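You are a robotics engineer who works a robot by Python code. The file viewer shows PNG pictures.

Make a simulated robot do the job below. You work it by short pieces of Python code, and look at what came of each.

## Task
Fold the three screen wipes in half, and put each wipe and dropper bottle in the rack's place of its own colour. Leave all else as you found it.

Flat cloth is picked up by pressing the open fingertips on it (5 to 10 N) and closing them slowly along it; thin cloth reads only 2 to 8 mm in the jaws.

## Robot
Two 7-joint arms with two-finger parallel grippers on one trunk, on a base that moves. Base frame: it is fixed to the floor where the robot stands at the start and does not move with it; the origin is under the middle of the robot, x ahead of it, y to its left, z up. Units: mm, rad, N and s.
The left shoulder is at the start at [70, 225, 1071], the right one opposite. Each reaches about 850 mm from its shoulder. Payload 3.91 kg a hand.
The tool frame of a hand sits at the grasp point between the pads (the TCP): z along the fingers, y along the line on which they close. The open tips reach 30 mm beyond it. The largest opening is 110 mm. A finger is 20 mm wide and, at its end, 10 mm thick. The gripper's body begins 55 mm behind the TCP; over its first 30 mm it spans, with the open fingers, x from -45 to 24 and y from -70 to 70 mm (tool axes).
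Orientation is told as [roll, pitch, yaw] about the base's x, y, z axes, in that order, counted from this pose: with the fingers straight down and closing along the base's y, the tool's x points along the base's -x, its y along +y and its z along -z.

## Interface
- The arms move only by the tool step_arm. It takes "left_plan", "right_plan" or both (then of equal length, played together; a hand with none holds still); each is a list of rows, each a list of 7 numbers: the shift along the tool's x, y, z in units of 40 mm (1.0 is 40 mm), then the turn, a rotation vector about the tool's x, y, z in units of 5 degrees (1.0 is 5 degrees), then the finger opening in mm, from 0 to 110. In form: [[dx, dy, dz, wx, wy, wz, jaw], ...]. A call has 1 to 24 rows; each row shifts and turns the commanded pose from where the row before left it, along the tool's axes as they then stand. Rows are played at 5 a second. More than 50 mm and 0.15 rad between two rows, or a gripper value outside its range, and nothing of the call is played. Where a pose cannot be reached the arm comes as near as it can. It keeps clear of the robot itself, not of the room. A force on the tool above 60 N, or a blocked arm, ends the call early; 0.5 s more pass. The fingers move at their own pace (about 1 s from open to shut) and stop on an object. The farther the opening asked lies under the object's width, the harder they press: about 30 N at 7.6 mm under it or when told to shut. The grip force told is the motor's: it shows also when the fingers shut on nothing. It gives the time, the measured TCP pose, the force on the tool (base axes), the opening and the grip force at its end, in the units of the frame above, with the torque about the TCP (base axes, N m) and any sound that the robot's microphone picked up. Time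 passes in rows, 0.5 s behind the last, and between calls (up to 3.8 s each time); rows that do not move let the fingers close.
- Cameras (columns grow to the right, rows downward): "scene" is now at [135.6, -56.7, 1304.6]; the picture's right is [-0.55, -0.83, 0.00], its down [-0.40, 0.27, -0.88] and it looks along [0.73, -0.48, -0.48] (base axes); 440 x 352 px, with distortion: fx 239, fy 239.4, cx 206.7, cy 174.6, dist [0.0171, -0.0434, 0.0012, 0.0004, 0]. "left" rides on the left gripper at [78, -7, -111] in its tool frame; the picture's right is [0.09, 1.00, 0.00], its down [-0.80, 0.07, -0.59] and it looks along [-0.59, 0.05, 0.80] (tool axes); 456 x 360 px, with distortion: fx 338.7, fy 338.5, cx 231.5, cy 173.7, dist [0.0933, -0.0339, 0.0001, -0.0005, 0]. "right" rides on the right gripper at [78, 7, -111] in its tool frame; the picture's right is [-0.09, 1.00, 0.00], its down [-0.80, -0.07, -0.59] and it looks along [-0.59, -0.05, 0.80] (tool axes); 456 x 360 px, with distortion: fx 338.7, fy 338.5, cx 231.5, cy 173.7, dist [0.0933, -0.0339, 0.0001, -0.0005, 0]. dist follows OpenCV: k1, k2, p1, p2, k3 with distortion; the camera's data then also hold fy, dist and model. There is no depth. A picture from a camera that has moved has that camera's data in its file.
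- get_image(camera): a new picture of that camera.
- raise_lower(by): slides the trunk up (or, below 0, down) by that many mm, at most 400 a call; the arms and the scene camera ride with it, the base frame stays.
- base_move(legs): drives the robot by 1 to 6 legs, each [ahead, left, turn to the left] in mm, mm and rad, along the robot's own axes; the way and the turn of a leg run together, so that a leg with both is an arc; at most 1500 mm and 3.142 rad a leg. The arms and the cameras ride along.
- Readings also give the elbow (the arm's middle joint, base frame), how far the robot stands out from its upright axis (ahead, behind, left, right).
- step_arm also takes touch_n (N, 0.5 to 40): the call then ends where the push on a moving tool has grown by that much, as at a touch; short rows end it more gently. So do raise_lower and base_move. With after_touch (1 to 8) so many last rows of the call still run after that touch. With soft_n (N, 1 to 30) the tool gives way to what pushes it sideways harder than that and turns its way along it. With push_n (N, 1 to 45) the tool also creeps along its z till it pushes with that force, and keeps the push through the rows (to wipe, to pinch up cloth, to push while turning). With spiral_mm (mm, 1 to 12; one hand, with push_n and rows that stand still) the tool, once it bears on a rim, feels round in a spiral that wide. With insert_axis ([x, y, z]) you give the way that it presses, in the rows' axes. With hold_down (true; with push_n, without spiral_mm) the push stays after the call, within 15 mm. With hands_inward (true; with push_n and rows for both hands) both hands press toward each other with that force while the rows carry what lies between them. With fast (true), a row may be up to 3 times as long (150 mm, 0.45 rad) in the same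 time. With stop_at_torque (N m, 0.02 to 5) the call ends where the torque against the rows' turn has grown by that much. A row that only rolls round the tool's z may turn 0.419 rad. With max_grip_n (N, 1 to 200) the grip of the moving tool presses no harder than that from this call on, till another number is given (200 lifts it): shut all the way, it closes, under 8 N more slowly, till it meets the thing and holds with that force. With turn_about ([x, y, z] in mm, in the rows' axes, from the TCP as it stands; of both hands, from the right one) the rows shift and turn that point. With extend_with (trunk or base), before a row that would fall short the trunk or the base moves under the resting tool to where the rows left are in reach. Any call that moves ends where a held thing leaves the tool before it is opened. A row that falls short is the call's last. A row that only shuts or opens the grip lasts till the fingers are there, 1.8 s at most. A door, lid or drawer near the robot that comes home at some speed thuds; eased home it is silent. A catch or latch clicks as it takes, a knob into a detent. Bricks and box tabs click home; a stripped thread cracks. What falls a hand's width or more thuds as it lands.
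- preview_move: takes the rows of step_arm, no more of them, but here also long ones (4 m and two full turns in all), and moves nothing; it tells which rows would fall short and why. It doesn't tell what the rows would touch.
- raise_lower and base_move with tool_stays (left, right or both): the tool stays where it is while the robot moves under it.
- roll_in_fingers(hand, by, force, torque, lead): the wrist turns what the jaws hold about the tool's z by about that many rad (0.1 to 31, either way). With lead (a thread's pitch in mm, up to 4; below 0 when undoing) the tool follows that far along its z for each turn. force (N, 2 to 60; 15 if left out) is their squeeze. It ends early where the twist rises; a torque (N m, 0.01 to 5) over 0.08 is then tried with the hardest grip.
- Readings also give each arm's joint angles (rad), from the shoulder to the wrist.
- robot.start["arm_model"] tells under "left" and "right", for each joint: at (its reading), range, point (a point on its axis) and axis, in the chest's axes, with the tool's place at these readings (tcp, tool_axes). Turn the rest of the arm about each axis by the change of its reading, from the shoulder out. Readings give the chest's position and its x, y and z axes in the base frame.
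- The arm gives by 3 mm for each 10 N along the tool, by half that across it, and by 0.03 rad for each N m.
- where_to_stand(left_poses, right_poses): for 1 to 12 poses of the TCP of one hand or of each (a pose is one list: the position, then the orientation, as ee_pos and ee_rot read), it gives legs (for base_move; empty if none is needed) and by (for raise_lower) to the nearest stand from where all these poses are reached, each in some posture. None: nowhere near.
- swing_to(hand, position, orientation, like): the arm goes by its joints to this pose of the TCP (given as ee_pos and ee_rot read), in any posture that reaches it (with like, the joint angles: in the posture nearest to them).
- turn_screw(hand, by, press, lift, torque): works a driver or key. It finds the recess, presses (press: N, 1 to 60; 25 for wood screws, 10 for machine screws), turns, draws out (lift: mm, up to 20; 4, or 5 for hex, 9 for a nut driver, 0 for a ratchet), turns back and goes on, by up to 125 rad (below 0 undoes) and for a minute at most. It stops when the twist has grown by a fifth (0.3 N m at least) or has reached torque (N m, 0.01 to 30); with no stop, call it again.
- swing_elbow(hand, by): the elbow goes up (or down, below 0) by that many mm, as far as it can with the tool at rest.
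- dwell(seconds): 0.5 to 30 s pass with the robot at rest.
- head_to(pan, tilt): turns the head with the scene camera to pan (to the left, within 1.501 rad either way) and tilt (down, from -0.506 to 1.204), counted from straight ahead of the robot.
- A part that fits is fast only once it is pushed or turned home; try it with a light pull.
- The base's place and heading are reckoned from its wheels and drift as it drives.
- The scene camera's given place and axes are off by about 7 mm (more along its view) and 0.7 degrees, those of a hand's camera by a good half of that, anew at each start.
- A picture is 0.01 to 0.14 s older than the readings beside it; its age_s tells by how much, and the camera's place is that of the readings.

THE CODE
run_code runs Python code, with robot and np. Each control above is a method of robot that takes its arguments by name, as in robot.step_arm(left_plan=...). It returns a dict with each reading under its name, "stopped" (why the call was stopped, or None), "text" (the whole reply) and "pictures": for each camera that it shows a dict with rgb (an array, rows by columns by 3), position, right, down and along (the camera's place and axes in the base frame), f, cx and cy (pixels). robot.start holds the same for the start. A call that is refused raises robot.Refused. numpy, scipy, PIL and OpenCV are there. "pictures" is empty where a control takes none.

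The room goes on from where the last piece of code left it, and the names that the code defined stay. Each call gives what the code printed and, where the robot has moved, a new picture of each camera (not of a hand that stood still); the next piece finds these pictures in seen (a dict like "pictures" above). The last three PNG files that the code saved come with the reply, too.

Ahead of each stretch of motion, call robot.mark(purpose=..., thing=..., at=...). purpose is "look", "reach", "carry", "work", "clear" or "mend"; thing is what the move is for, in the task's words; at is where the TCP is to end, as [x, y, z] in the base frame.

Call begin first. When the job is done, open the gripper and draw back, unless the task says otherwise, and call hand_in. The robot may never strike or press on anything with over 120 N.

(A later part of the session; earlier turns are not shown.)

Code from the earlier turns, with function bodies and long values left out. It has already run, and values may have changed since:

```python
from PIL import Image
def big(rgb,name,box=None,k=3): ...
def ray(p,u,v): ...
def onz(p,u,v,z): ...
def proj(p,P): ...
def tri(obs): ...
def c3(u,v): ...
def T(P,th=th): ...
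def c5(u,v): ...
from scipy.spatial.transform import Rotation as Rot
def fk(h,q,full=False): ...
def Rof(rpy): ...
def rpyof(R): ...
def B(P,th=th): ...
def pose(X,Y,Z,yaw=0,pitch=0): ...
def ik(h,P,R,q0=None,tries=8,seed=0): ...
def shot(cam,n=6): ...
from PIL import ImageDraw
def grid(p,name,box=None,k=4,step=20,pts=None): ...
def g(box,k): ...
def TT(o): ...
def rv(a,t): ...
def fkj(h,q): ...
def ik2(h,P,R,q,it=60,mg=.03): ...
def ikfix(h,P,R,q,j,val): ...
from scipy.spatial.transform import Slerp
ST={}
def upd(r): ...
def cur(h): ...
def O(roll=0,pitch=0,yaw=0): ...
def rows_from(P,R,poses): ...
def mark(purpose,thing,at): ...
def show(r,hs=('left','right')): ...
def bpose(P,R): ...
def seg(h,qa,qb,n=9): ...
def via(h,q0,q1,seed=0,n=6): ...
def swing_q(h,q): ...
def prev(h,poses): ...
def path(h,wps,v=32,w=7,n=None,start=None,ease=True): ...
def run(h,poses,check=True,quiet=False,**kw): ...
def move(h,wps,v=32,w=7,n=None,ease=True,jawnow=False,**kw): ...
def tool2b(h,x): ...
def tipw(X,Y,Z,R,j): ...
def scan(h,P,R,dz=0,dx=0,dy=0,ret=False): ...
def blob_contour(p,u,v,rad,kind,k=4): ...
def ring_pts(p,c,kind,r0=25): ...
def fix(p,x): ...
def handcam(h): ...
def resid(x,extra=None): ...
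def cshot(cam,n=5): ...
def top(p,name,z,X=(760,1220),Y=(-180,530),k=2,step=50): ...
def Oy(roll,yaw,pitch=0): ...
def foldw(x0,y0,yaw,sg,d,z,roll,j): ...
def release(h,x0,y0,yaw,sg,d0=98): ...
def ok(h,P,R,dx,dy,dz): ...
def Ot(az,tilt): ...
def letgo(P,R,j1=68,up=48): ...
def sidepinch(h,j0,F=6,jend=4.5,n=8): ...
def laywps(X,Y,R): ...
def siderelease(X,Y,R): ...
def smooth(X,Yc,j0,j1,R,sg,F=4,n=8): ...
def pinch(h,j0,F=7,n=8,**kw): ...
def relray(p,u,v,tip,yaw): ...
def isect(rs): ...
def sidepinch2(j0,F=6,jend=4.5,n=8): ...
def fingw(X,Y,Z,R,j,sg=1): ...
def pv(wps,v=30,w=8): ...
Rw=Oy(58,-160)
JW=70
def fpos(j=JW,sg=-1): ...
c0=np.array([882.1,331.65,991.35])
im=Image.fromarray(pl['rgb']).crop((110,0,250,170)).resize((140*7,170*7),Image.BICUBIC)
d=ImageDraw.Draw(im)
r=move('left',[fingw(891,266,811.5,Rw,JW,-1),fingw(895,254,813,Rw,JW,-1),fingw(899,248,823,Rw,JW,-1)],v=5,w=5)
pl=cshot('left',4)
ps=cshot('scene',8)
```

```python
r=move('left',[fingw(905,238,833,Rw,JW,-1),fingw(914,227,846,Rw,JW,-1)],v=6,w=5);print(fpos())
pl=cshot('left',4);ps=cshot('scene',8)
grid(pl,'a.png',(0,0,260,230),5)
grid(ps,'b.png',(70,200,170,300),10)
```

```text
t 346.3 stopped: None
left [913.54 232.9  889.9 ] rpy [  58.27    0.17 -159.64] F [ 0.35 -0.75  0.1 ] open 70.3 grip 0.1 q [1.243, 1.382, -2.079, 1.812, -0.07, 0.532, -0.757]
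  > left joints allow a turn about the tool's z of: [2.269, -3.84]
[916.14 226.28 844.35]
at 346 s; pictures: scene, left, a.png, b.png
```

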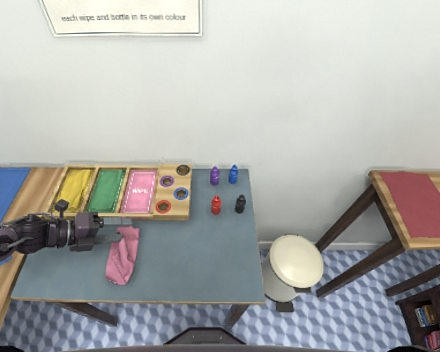

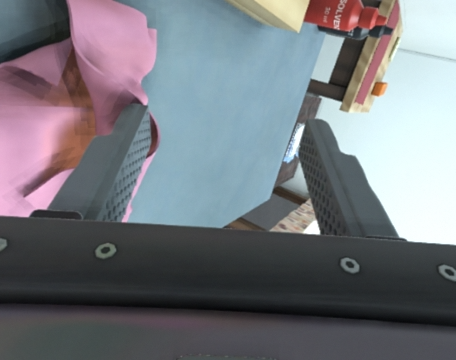

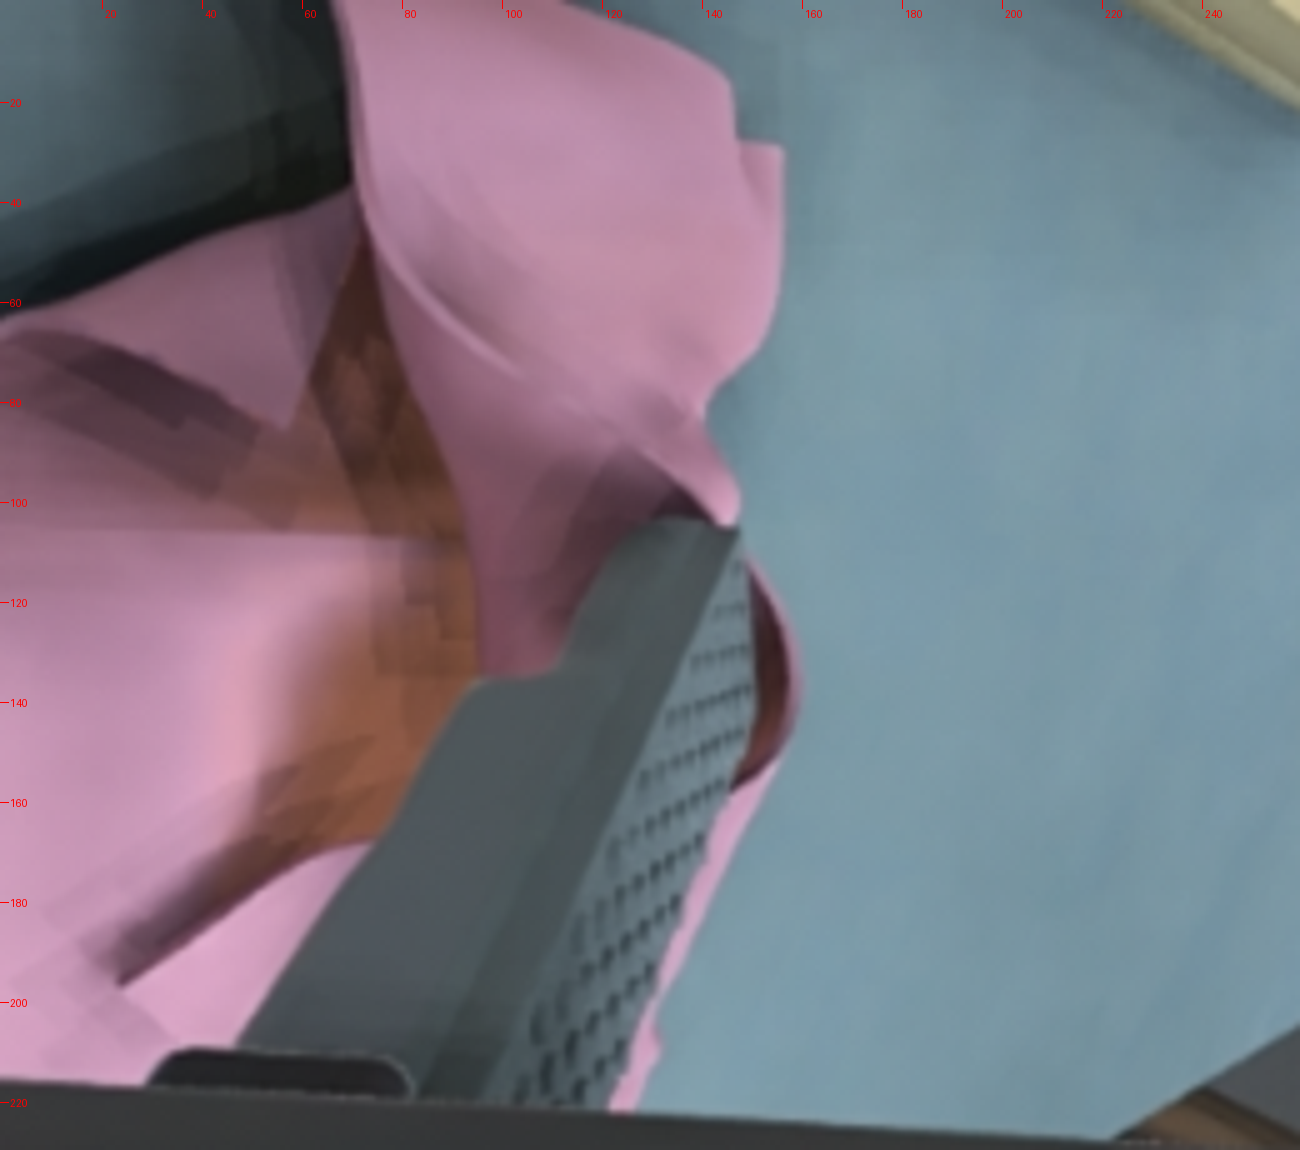

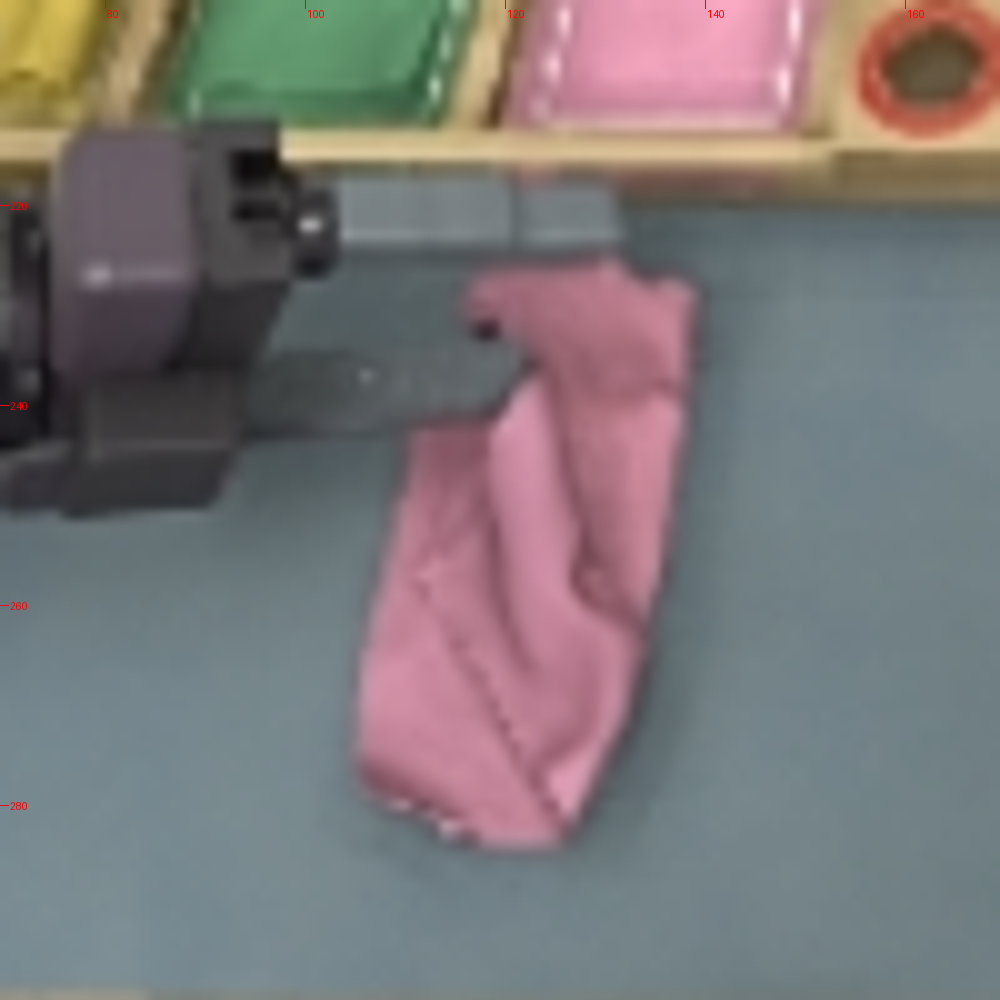

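```python
print(T(pl['position']))
for nm,uv in [('apex',(57,86)),('crease l',(2,63)),('crease r',(70,37)),('far edge mid',(72,48)),('ridge',(40,106)),('ridge2',(85,107)),('up corner',(23,196)),('sh1',(50,87)),('sh2',(57,105)),('sh3',(40,99)),('sh4',(36,85))]:
    print(nm,[T(onz(pl,*uv,z)).round(0).tolist() for z in (802,808,814)])
top(pl,'c.png',806,X=(860,990),Y=(170,290),k=7,step=10)
top(ps,'b.png',806,X=(780,1000),Y=(160,300),k=5,step=20)
```

```text
[953.67 350.46 945.9 ]
apex [[919.0, 241.0, 802.0], [921.0, 246.0, 808.0], [922.0, 250.0, 814.0]]
crease l [[927.0, 265.0, 802.0], [928.0, 269.0, 808.0], [929.0, 272.0, 814.0]]
crease r [[942.0, 237.0, 802.0], [942.0, 242.0, 808.0], [943.0, 247.0, 814.0]]
far edge mid [[937.0, 236.0, 802.0], [938.0, 240.0, 808.0], [939.0, 245.0, 814.0]]
ridge [[910.0, 249.0, 802.0], [912.0, 253.0, 808.0], [913.0, 257.0, 814.0]]
ridge2 [[910.0, 225.0, 802.0], [912.0, 230.0, 808.0], [913.0, 235.0, 814.0]]
up corner [[865.0, 253.0, 802.0], [869.0, 257.0, 808.0], [873.0, 261.0, 814.0]]
sh1 [[919.0, 245.0, 802.0], [920.0, 249.0, 808.0], [922.0, 253.0, 814.0]]
sh2 [[910.0, 240.0, 802.0], [912.0, 245.0, 808.0], [914.0, 250.0, 814.0]]
sh3 [[913.0, 249.0, 802.0], [915.0, 253.0, 808.0], [916.0, 257.0, 814.0]]
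sh4 [[919.0, 251.0, 802.0], [921.0, 255.0, 808.0], [922.0, 259.0, 814.0]]
at 346 s; pictures: c.png, b.png
```

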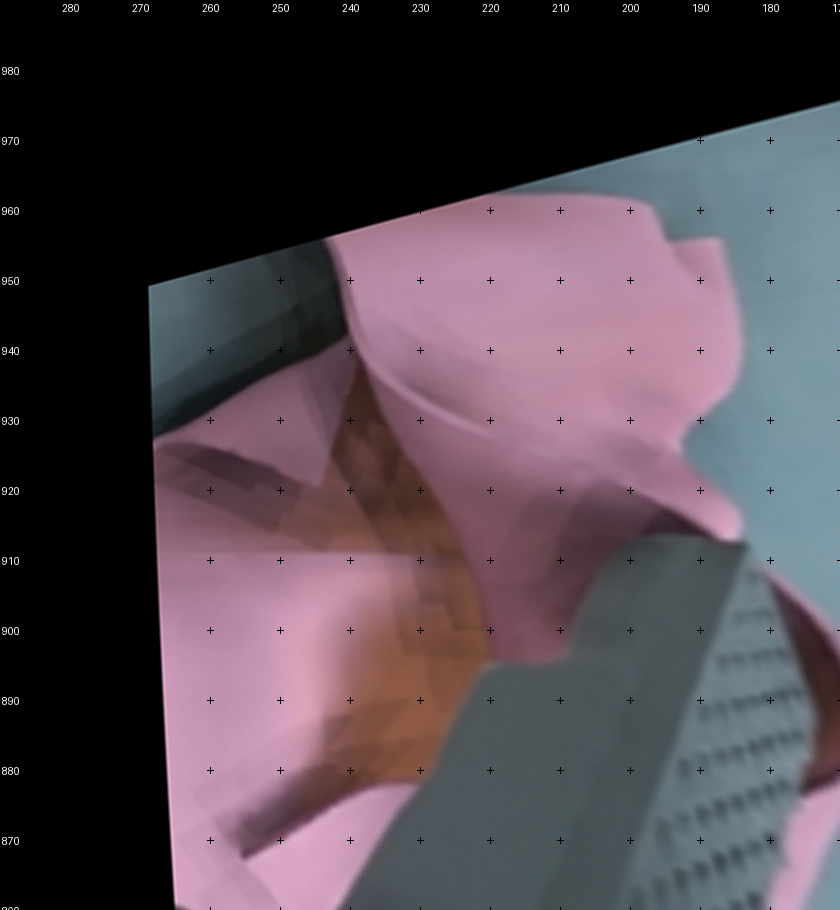

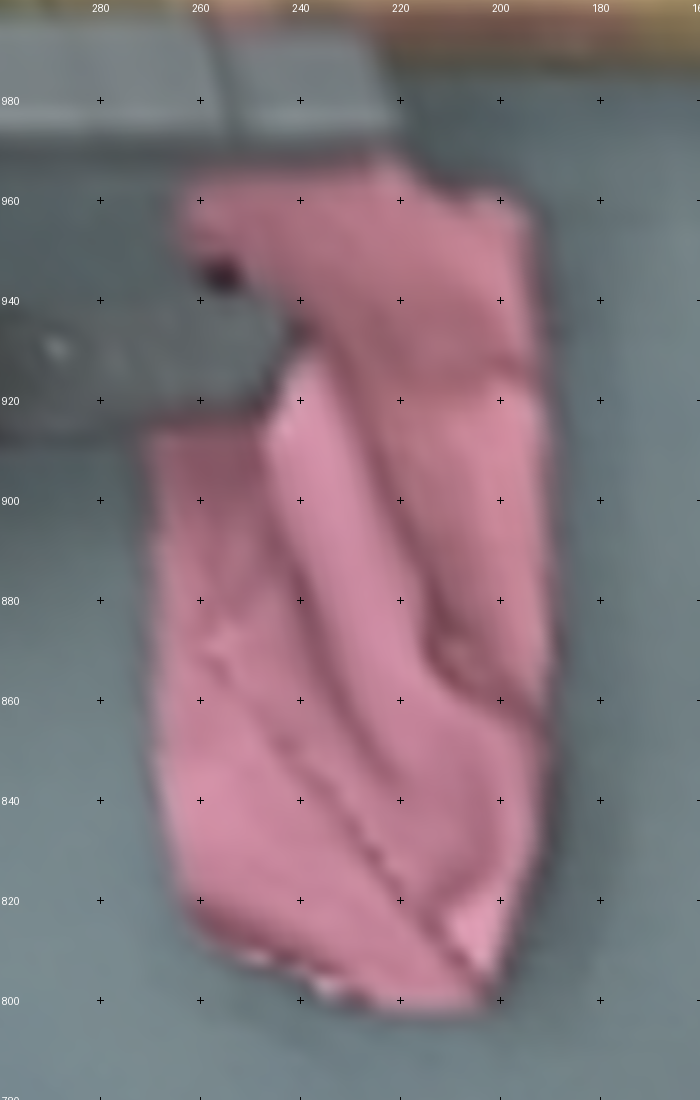

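```python
r=move('left',[fingw(904,231,828,Rw,JW,-1),fingw(898,234,814,Rw,JW,-1),fingw(902,236,811.5,Rw,JW,-1)],v=8,w=5,quiet=True);print(fpos())
pl0=cshot('left',3);grid(pl0,'b.png',(0,0,260,230),4)
r=move('left',[fingw(913,240,811,Rw,JW,-1),fingw(930,248,810.5,Rw,JW,-1)],v=6,w=5);print(fpos())
pl=cshot('left',4)
grid(pl,'a.png',(0,0,260,230),4)
```

```text
[898.73 235.63 812.28]
t 350.1 stopped: None
left [930.79 254.15 858.2 ] rpy [  58.04    0.06 -159.87] F [ 0.11 -0.3  -0.4 ] open 70.2 grip 0.1 q [1.166, 1.285, -2.061, 1.639, -0.005, 0.609, -0.74]
  > left joints allow a turn about the tool's z of: [2.443, -3.84]
[933.22 247.67 812.63]
at 350 s; pictures: scene, left, b.png, a.png
```

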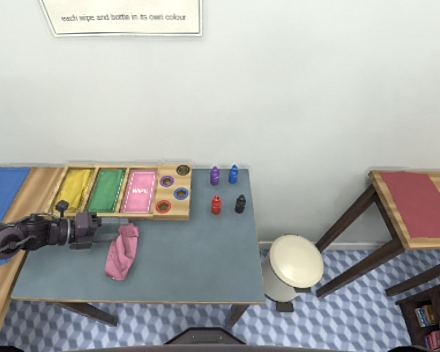

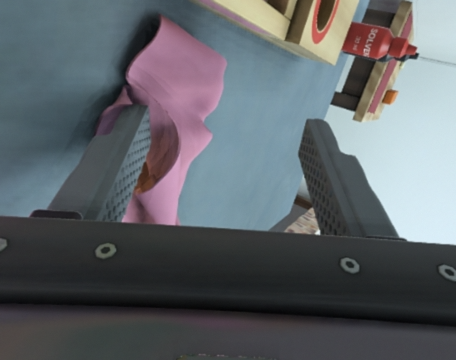

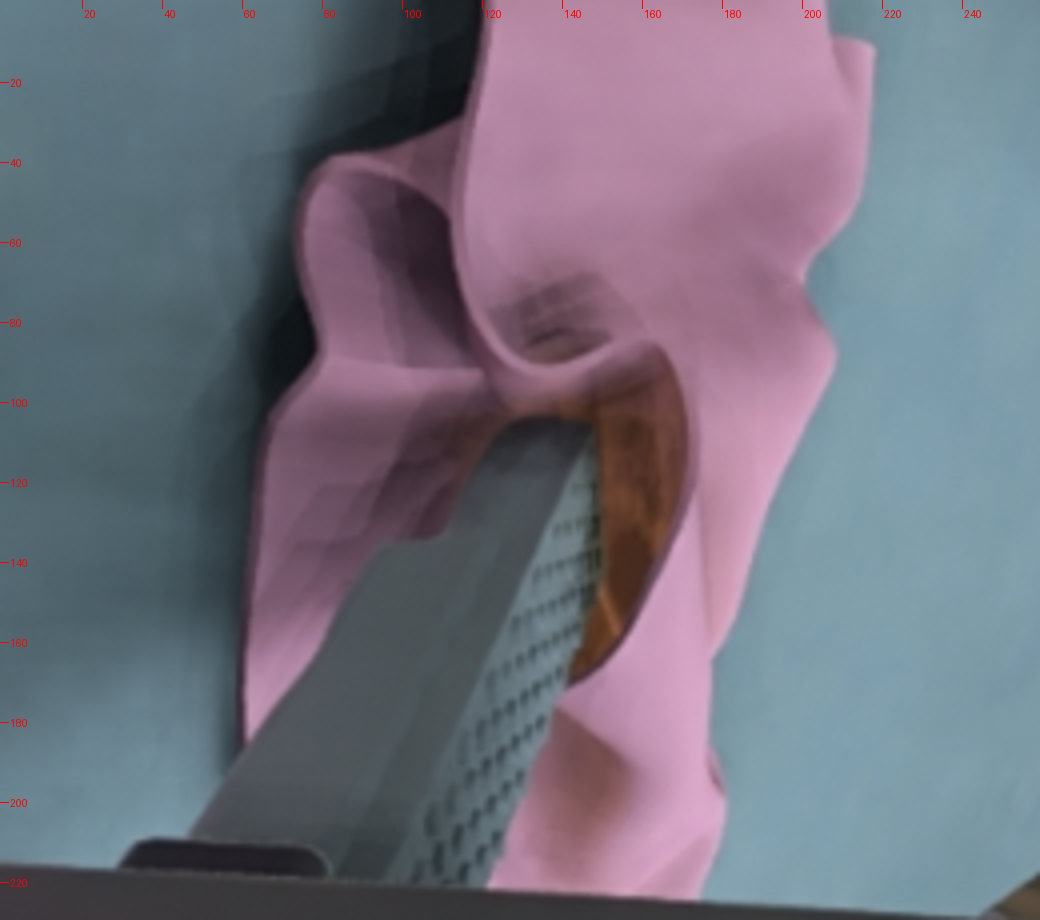

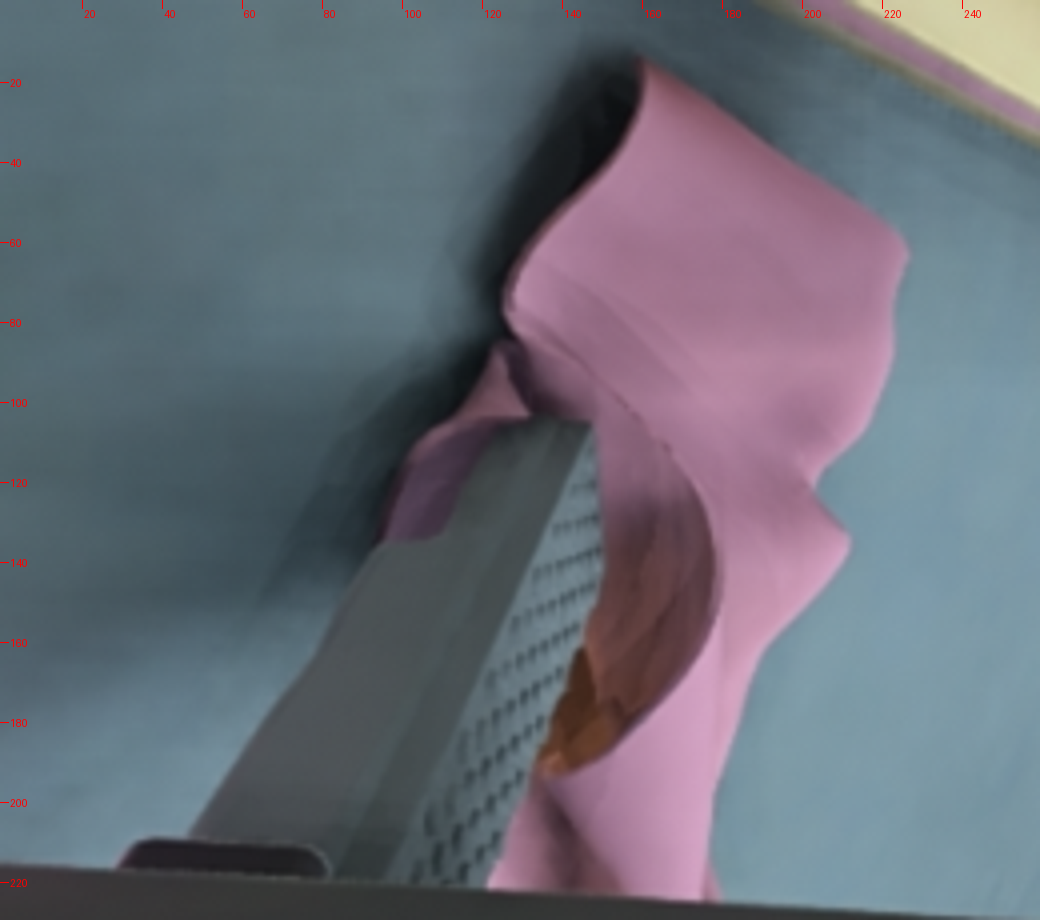

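```python
ps=cshot('scene',10)
grid(ps,'b.png',(95,210,150,295),14)
top(ps,'c.png',806,X=(780,1000),Y=(160,300),k=5,step=20)
im=Image.fromarray(ps['rgb']).crop((95,210,150,295)).resize((55*14,85*14),Image.BICUBIC);d=ImageDraw.Draw(im)
for uv,col in [((160,105),'blue'),((178,140),'yellow'),((160,180),'cyan'),((135,193),'white'),((127,76),'green'),((160,14),'red')]:
    pts=[onz(pl,*uv,z) for z in (805,815,825,835,845)];q=(proj(ps,pts)+.5-[95,210])*14
    d.line([tuple(x) for x in q],fill=col)
    for x in q:d.ellipse([x[0]-3,x[1]-3,x[0]+3,x[1]+3],fill=col)
    print(col,[T(p).round(0).tolist() for p in pts])
im.save('a.png')
```

```text
blue [[941.0, 236.0, 805.0], [944.0, 249.0, 815.0], [947.0, 261.0, 825.0], [950.0, 274.0, 835.0], [953.0, 286.0, 845.0]]
yellow [[921.0, 215.0, 805.0], [926.0, 229.0, 815.0], [931.0, 244.0, 825.0], [936.0, 258.0, 835.0], [940.0, 273.0, 845.0]]
cyan [[898.0, 223.0, 805.0], [905.0, 237.0, 815.0], [912.0, 251.0, 825.0], [919.0, 265.0, 835.0], [926.0, 278.0, 845.0]]
white [[894.0, 242.0, 805.0], [902.0, 254.0, 815.0], [909.0, 266.0, 825.0], [916.0, 278.0, 835.0], [924.0, 290.0, 845.0]]
green [[953.0, 260.0, 805.0], [955.0, 271.0, 815.0], [957.0, 281.0, 825.0], [959.0, 291.0, 835.0], [960.0, 302.0, 845.0]]
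red [[980.0, 247.0, 805.0], [979.0, 259.0, 815.0], [979.0, 270.0, 825.0], [978.0, 282.0, 835.0], [977.0, 293.0, 845.0]]
at 350 s; pictures: b.png, c.png, a.png
```

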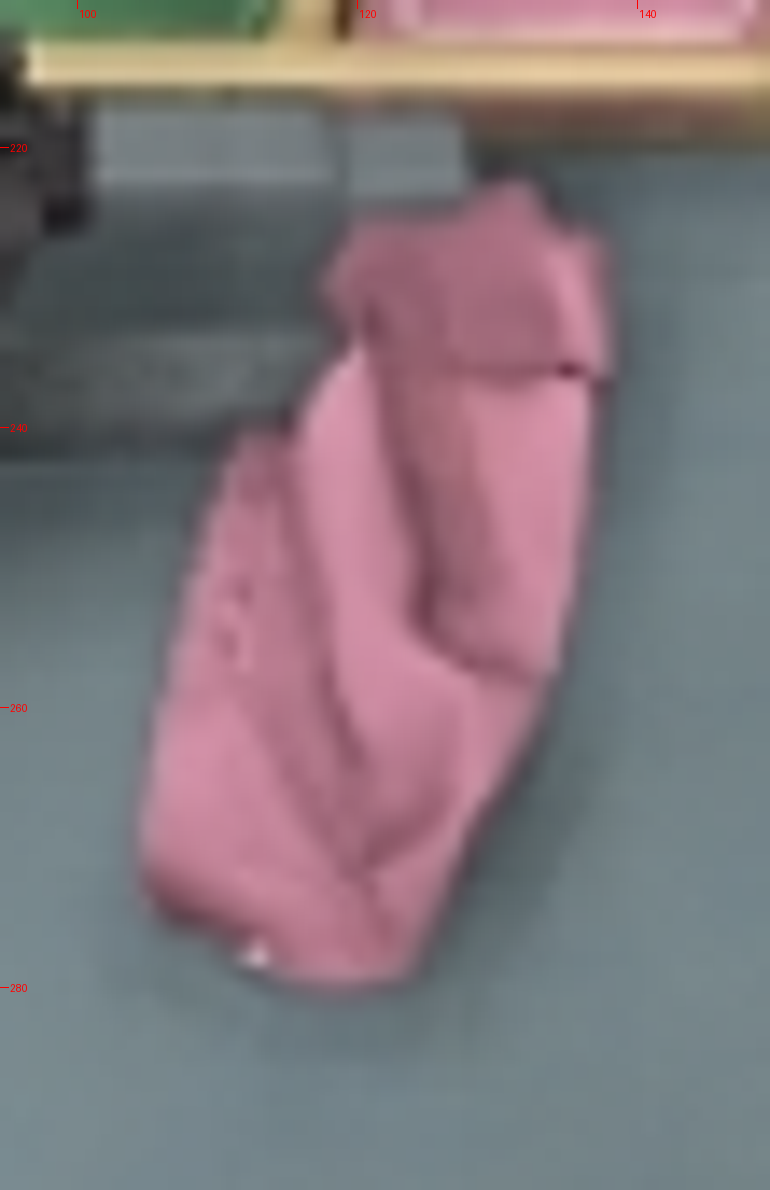

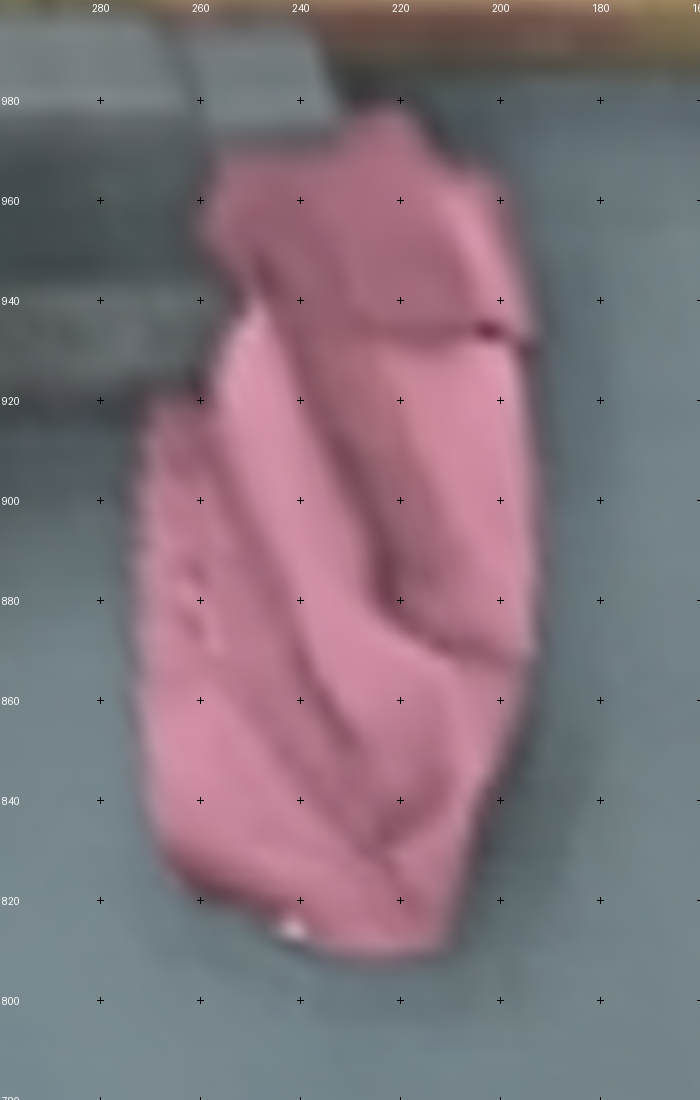

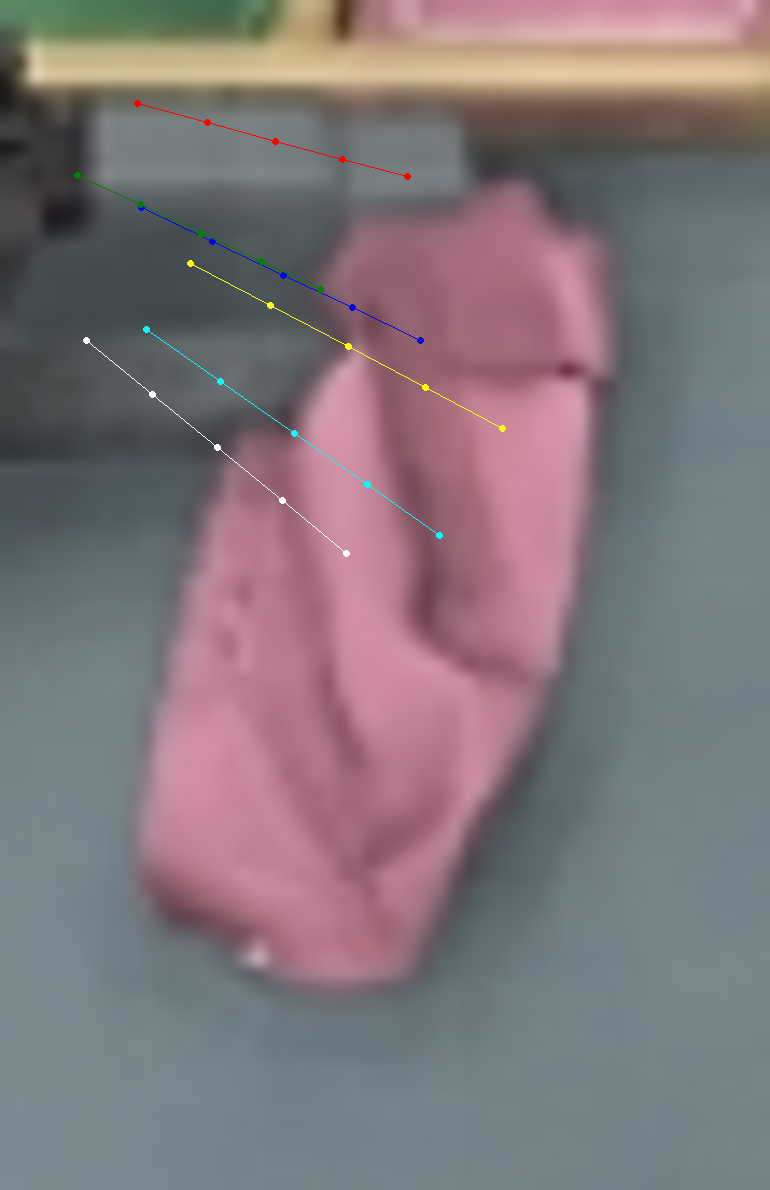

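```python
Rg=Oy(42,-165)
mark('mend','pink wipe',fingw(929,235,812,Rg,0,-1)[0])
N=10
sl=Slerp([0,1],Rot.from_matrix(np.array([Rw,Rg])))
ps1=[]
J=np.linspace(70,22,N+1)
for i in range(1,N+1):
    t=i/N;R_=sl(t).as_matrix();p=np.array([933,247.7,812.6])*(1-t)+np.array([929,238,812])*t
    P_,R_,j=fingw(*p,R_,J[i],-1);ps1.append((P_,R_,float(J[min(i+1,N)])))
ps1.append(ps1[-1])
r=run('left',ps1);print(fpos(22))
pl=cshot('left',4)
grid(pl,'a.png',(80,0,340,230),5)
```

```text
t 352.4 stopped: None
left [924.1  250.65 841.  ] rpy [  42.11    0.29 -164.79] F [-0.52  0.48  0.4 ] open 21.6 grip 0.0 q [1.351, 1.232, -2.154, 1.705, -0.307, 0.391, -0.822]
  > left joints allow a turn about the tool's z of: [2.269, -4.014]
[927.38 239.15 811.37]
at 352 s; pictures: scene, left, a.png
```

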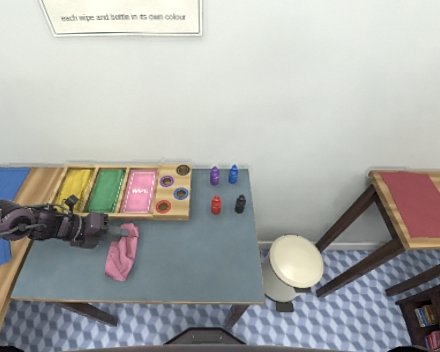

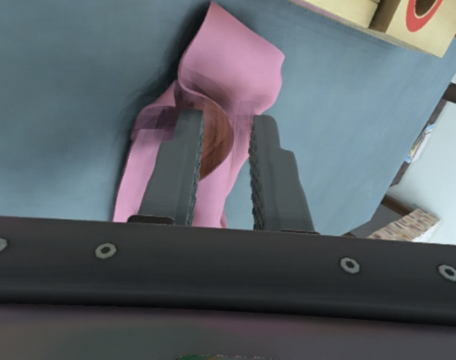

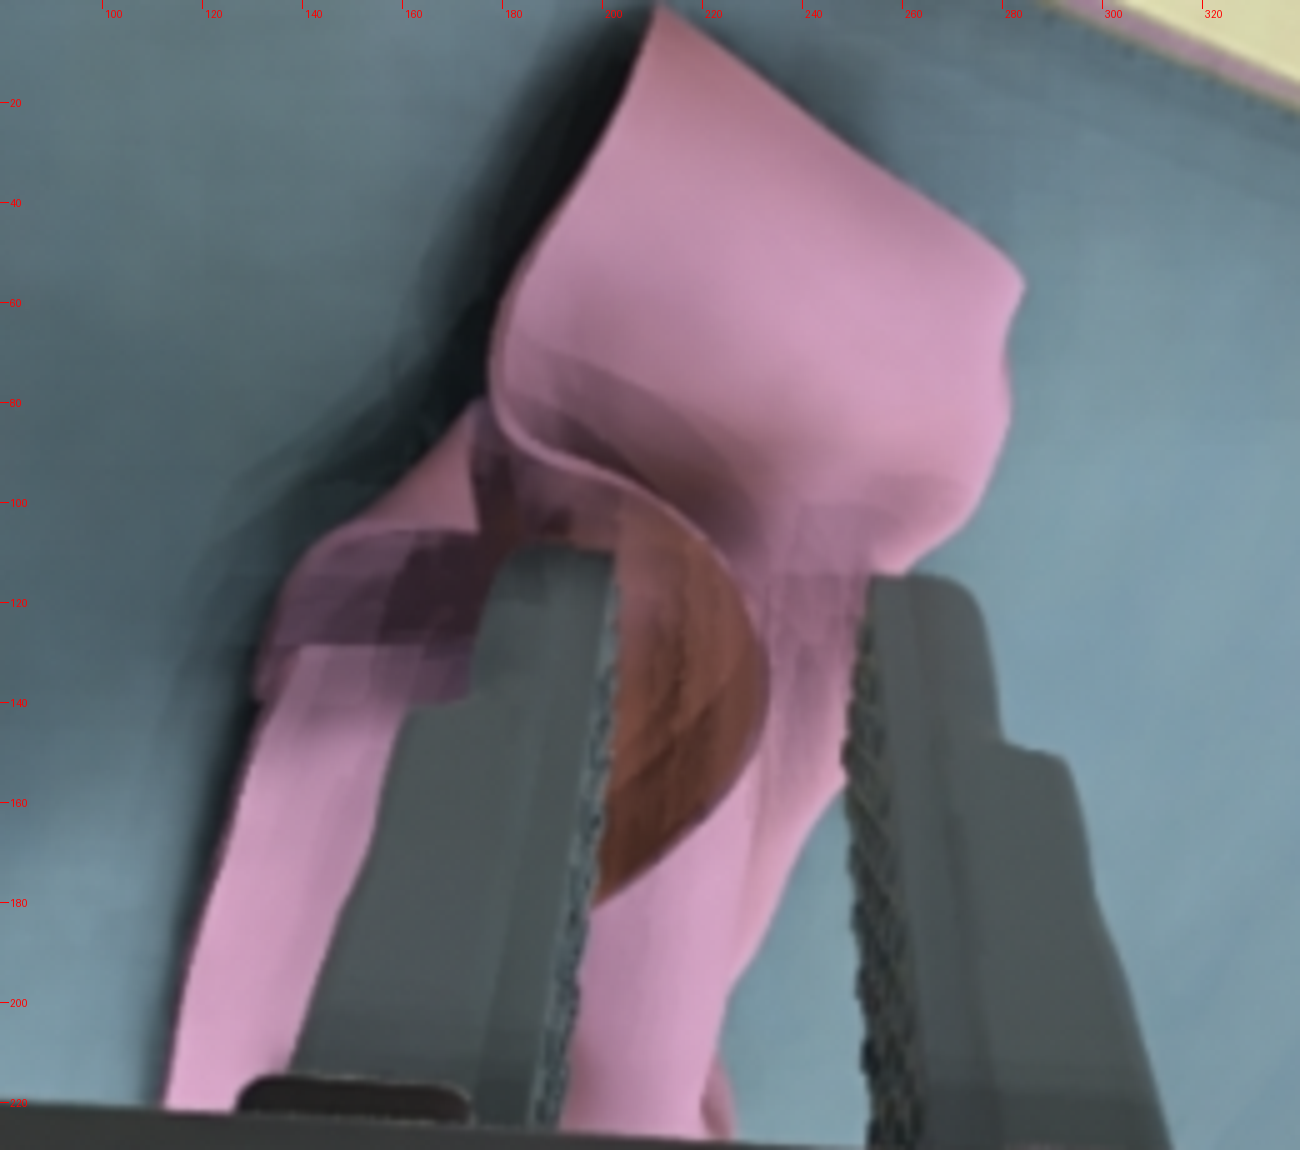

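```python
r=robot.step_arm(left_plan=[[0,0,.05,0,0,0,22.],[0,0,.04,0,0,0,16.],[0,0,0,0,0,0,9.],[0,0,0,0,0,0,0.],[0,0,0,0,0,0,0.]]);ST['left_jaw']=0;show(r,['left'])
pl=cshot('left',4)
grid(pl,'a.png',(80,0,340,230),5)
```

```text
t 359.2 stopped: None
left [924.46 249.26 838.5 ] rpy [  42.      0.   -164.74] F [-0.24  0.45  0.3 ] open 1.8 grip 10.7 q [1.34, 1.222, -2.15, 1.7, -0.3, 0.389, -0.817]
  > left joints allow a turn about the tool's z of: [2.269, -4.014]
at 359 s; pictures: scene, left, a.png
```

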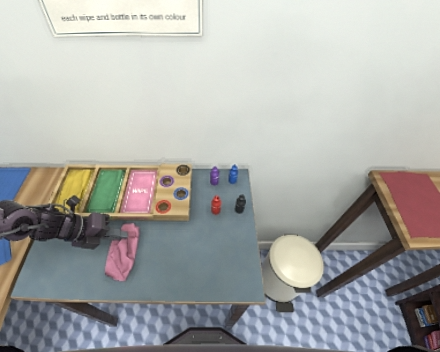

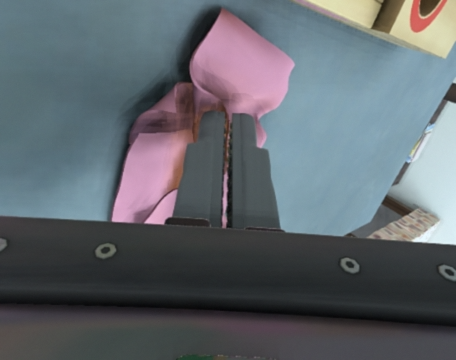

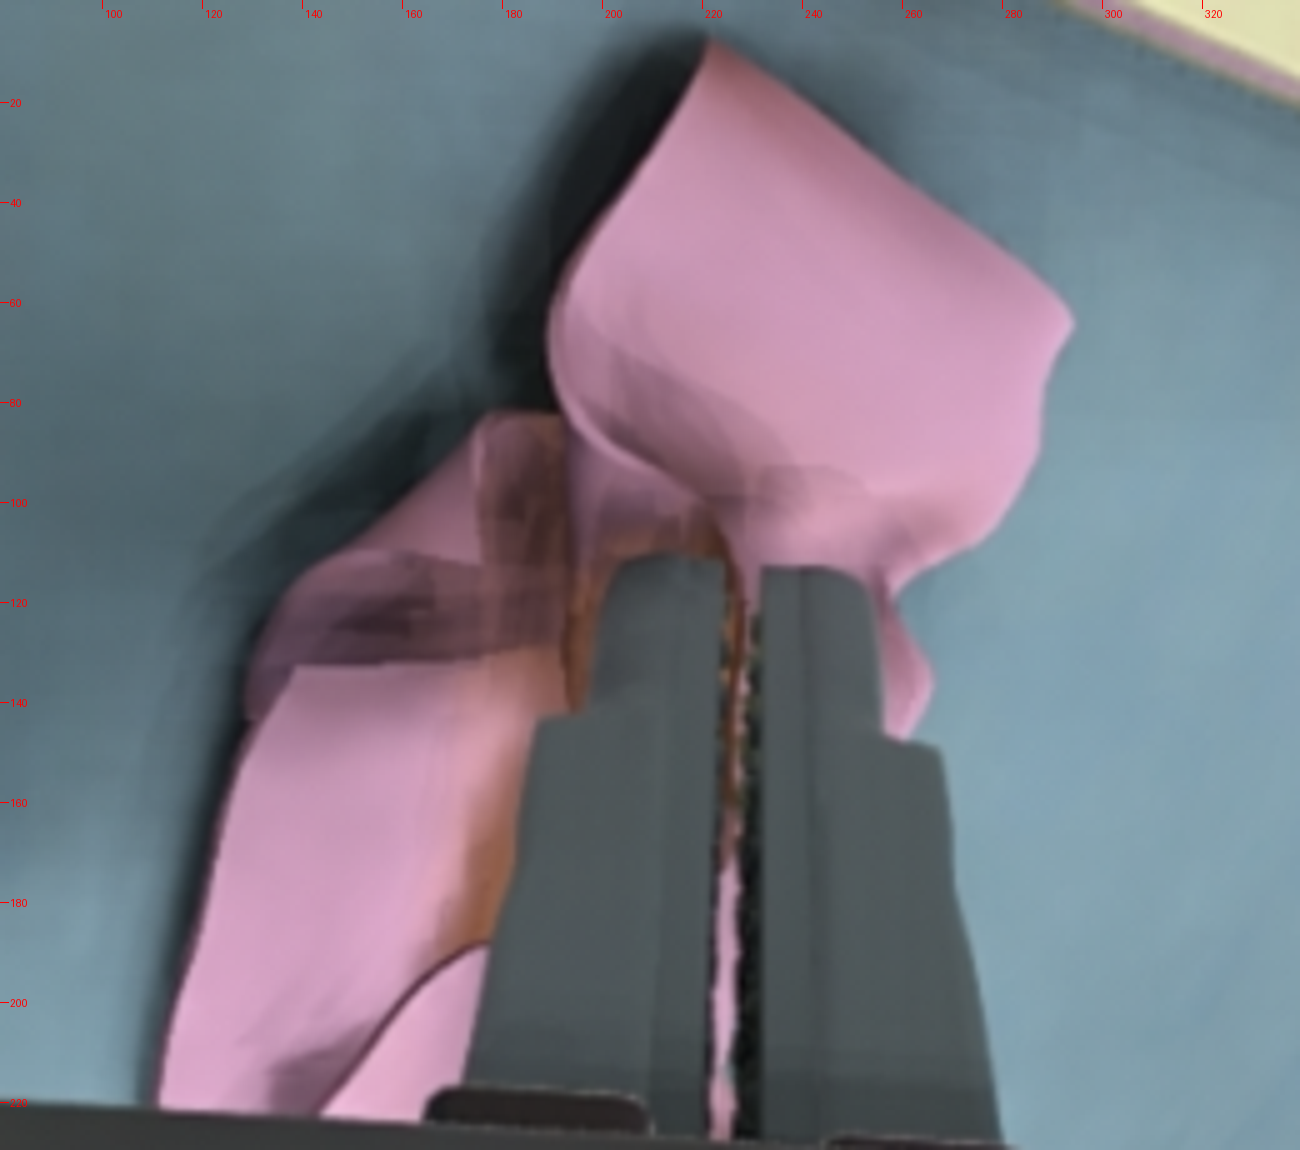

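```python
wps=[tipw(916,222,840,Oy(35,-168),0),tipw(901,197,860,Oy(22,-174),0),tipw(890,162,860,Oy(8,-178),0),tipw(884,130,836,Oy(-4,-180),0),tipw(880,112,813,Oy(-10,-180),0)]
pv(wps,v=14,w=5)
mark('mend','pink wipe',wps[-1][0])
r=move('left',wps[:3],v=12,w=5)
pl=cshot('left',4);ps=cshot('scene',8)
grid(pl,'a.png',(0,0,456,360),3)
grid(ps,'b.png',(85,200,185,300),10)
```

```text
every row is in reach
t 362.5 stopped: None
left [890.57 163.68 888.1 ] rpy [   7.73    0.52 -178.09] F [ 0.46 -0.4   0.5 ] open 1.8 grip 10.7 q [1.588, 0.859, -2.093, 1.998, -0.969, -0.14, -0.471]
  > left joints allow a turn about the tool's z of: [2.618, -3.491]
at 363 s; pictures: scene, left, a.png, b.png
```

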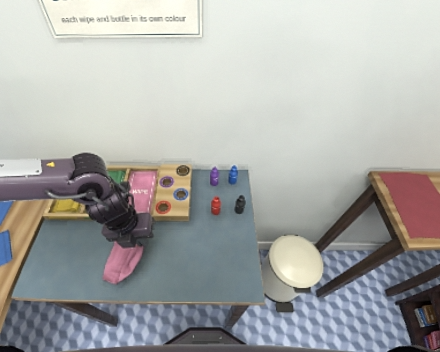

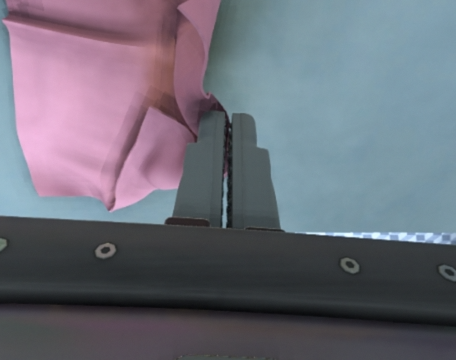

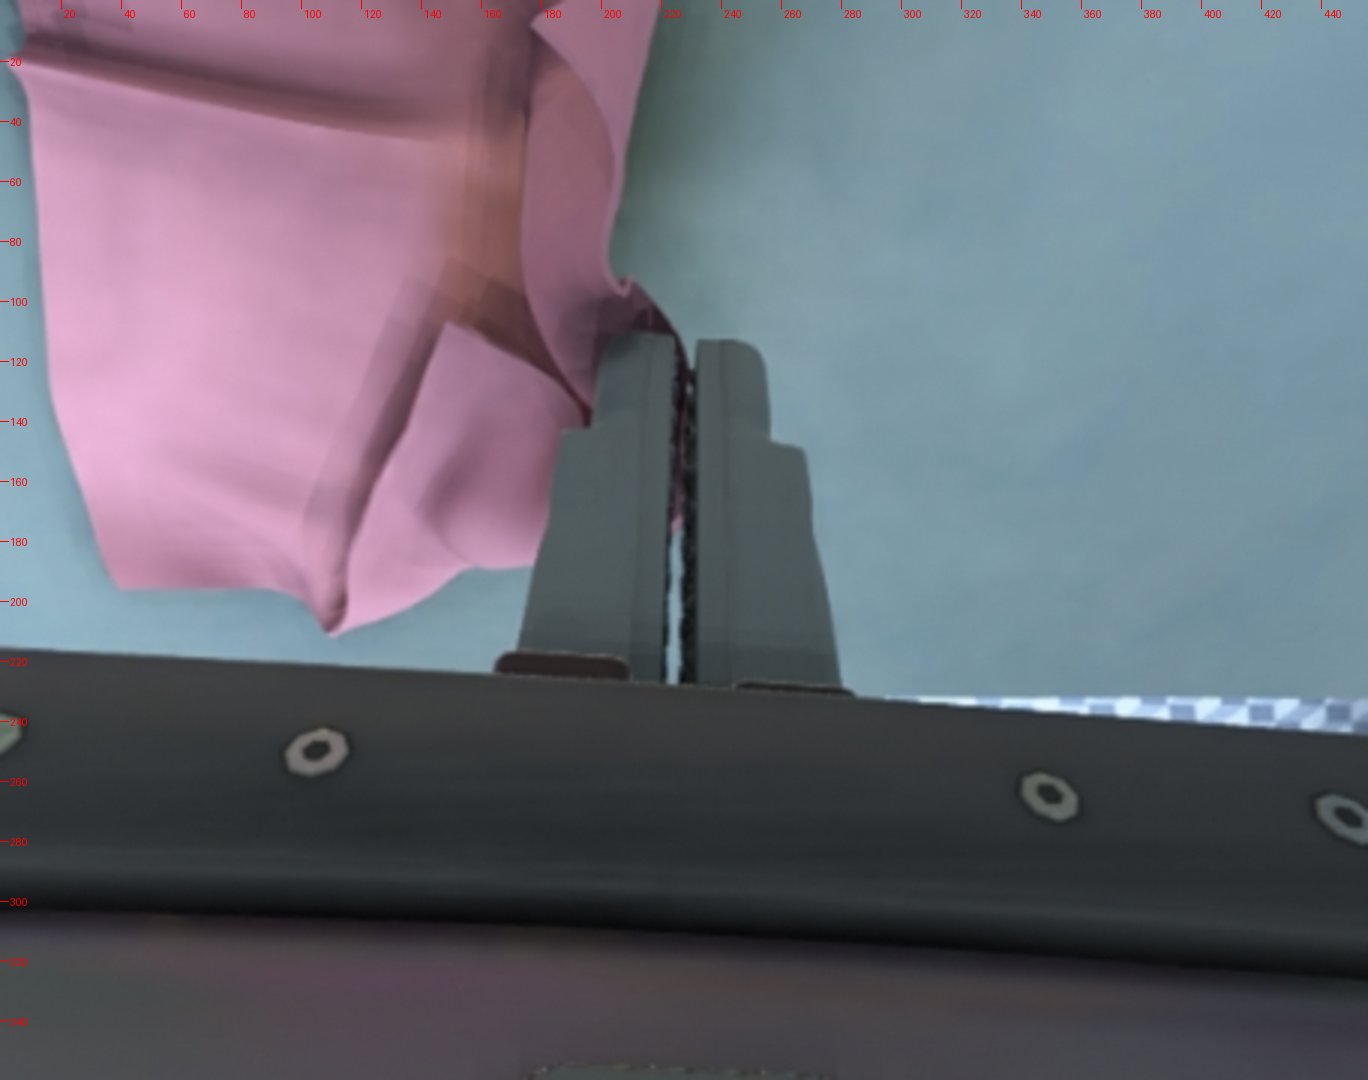

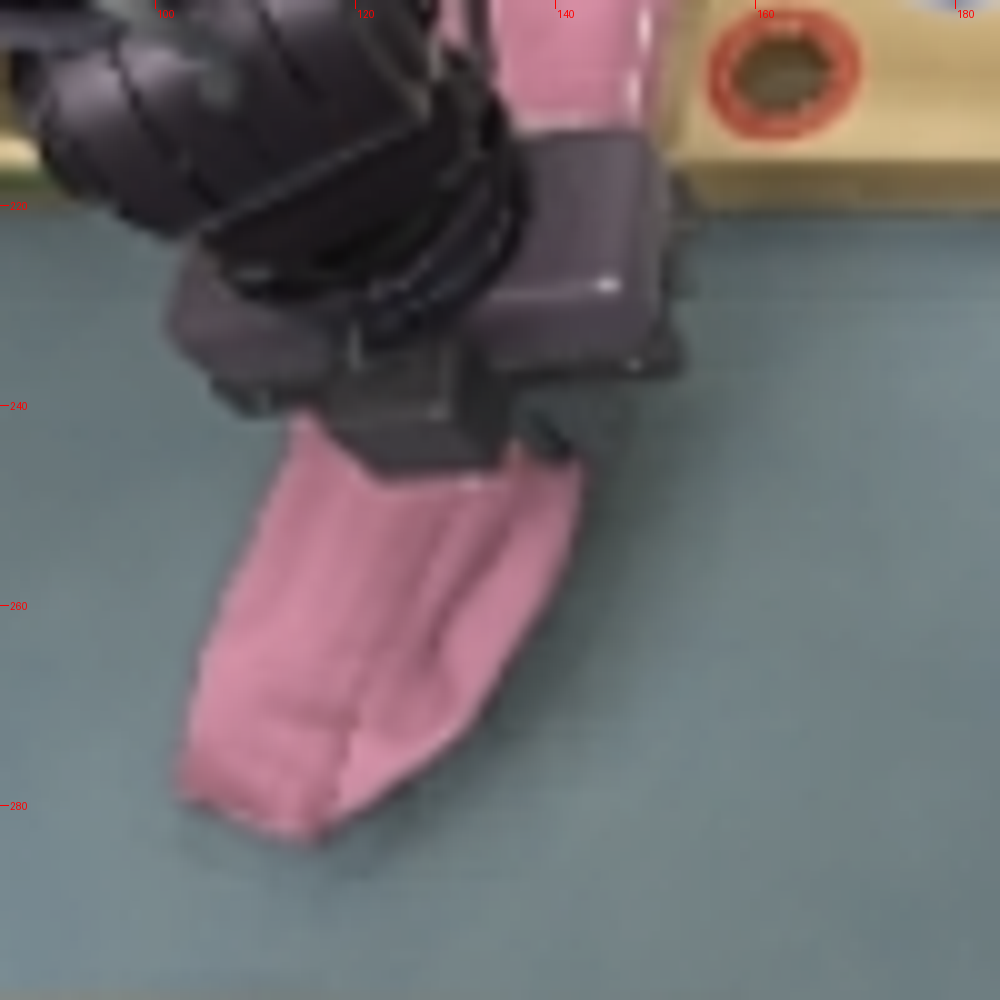

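```python
r=move('left',[tipw(886,132,842,Oy(-4,-180),0),tipw(884,108,822,Oy(-10,-180),0),tipw(884,98,812,Oy(-10,-180),0)],v=12,w=5)
pl=cshot('left',4);ps=cshot('scene',8)
grid(pl,'a.png',(0,0,456,360),3)
grid(ps,'b.png',(85,200,185,300),10)
```

```text
t 365.5 stopped: None
left [883.38  95.04 842.2 ] rpy [ -9.63  -0.4  179.91] F [ 0.47  0.38 -0.8 ] open 1.8 grip 10.9 q [1.466, 0.328, -2.086, 1.737, -1.211, -0.208, -0.155]
  > left joints allow a turn about the tool's z of: [2.967, -3.142]
at 366 s; pictures: scene, left, a.png, b.png
```

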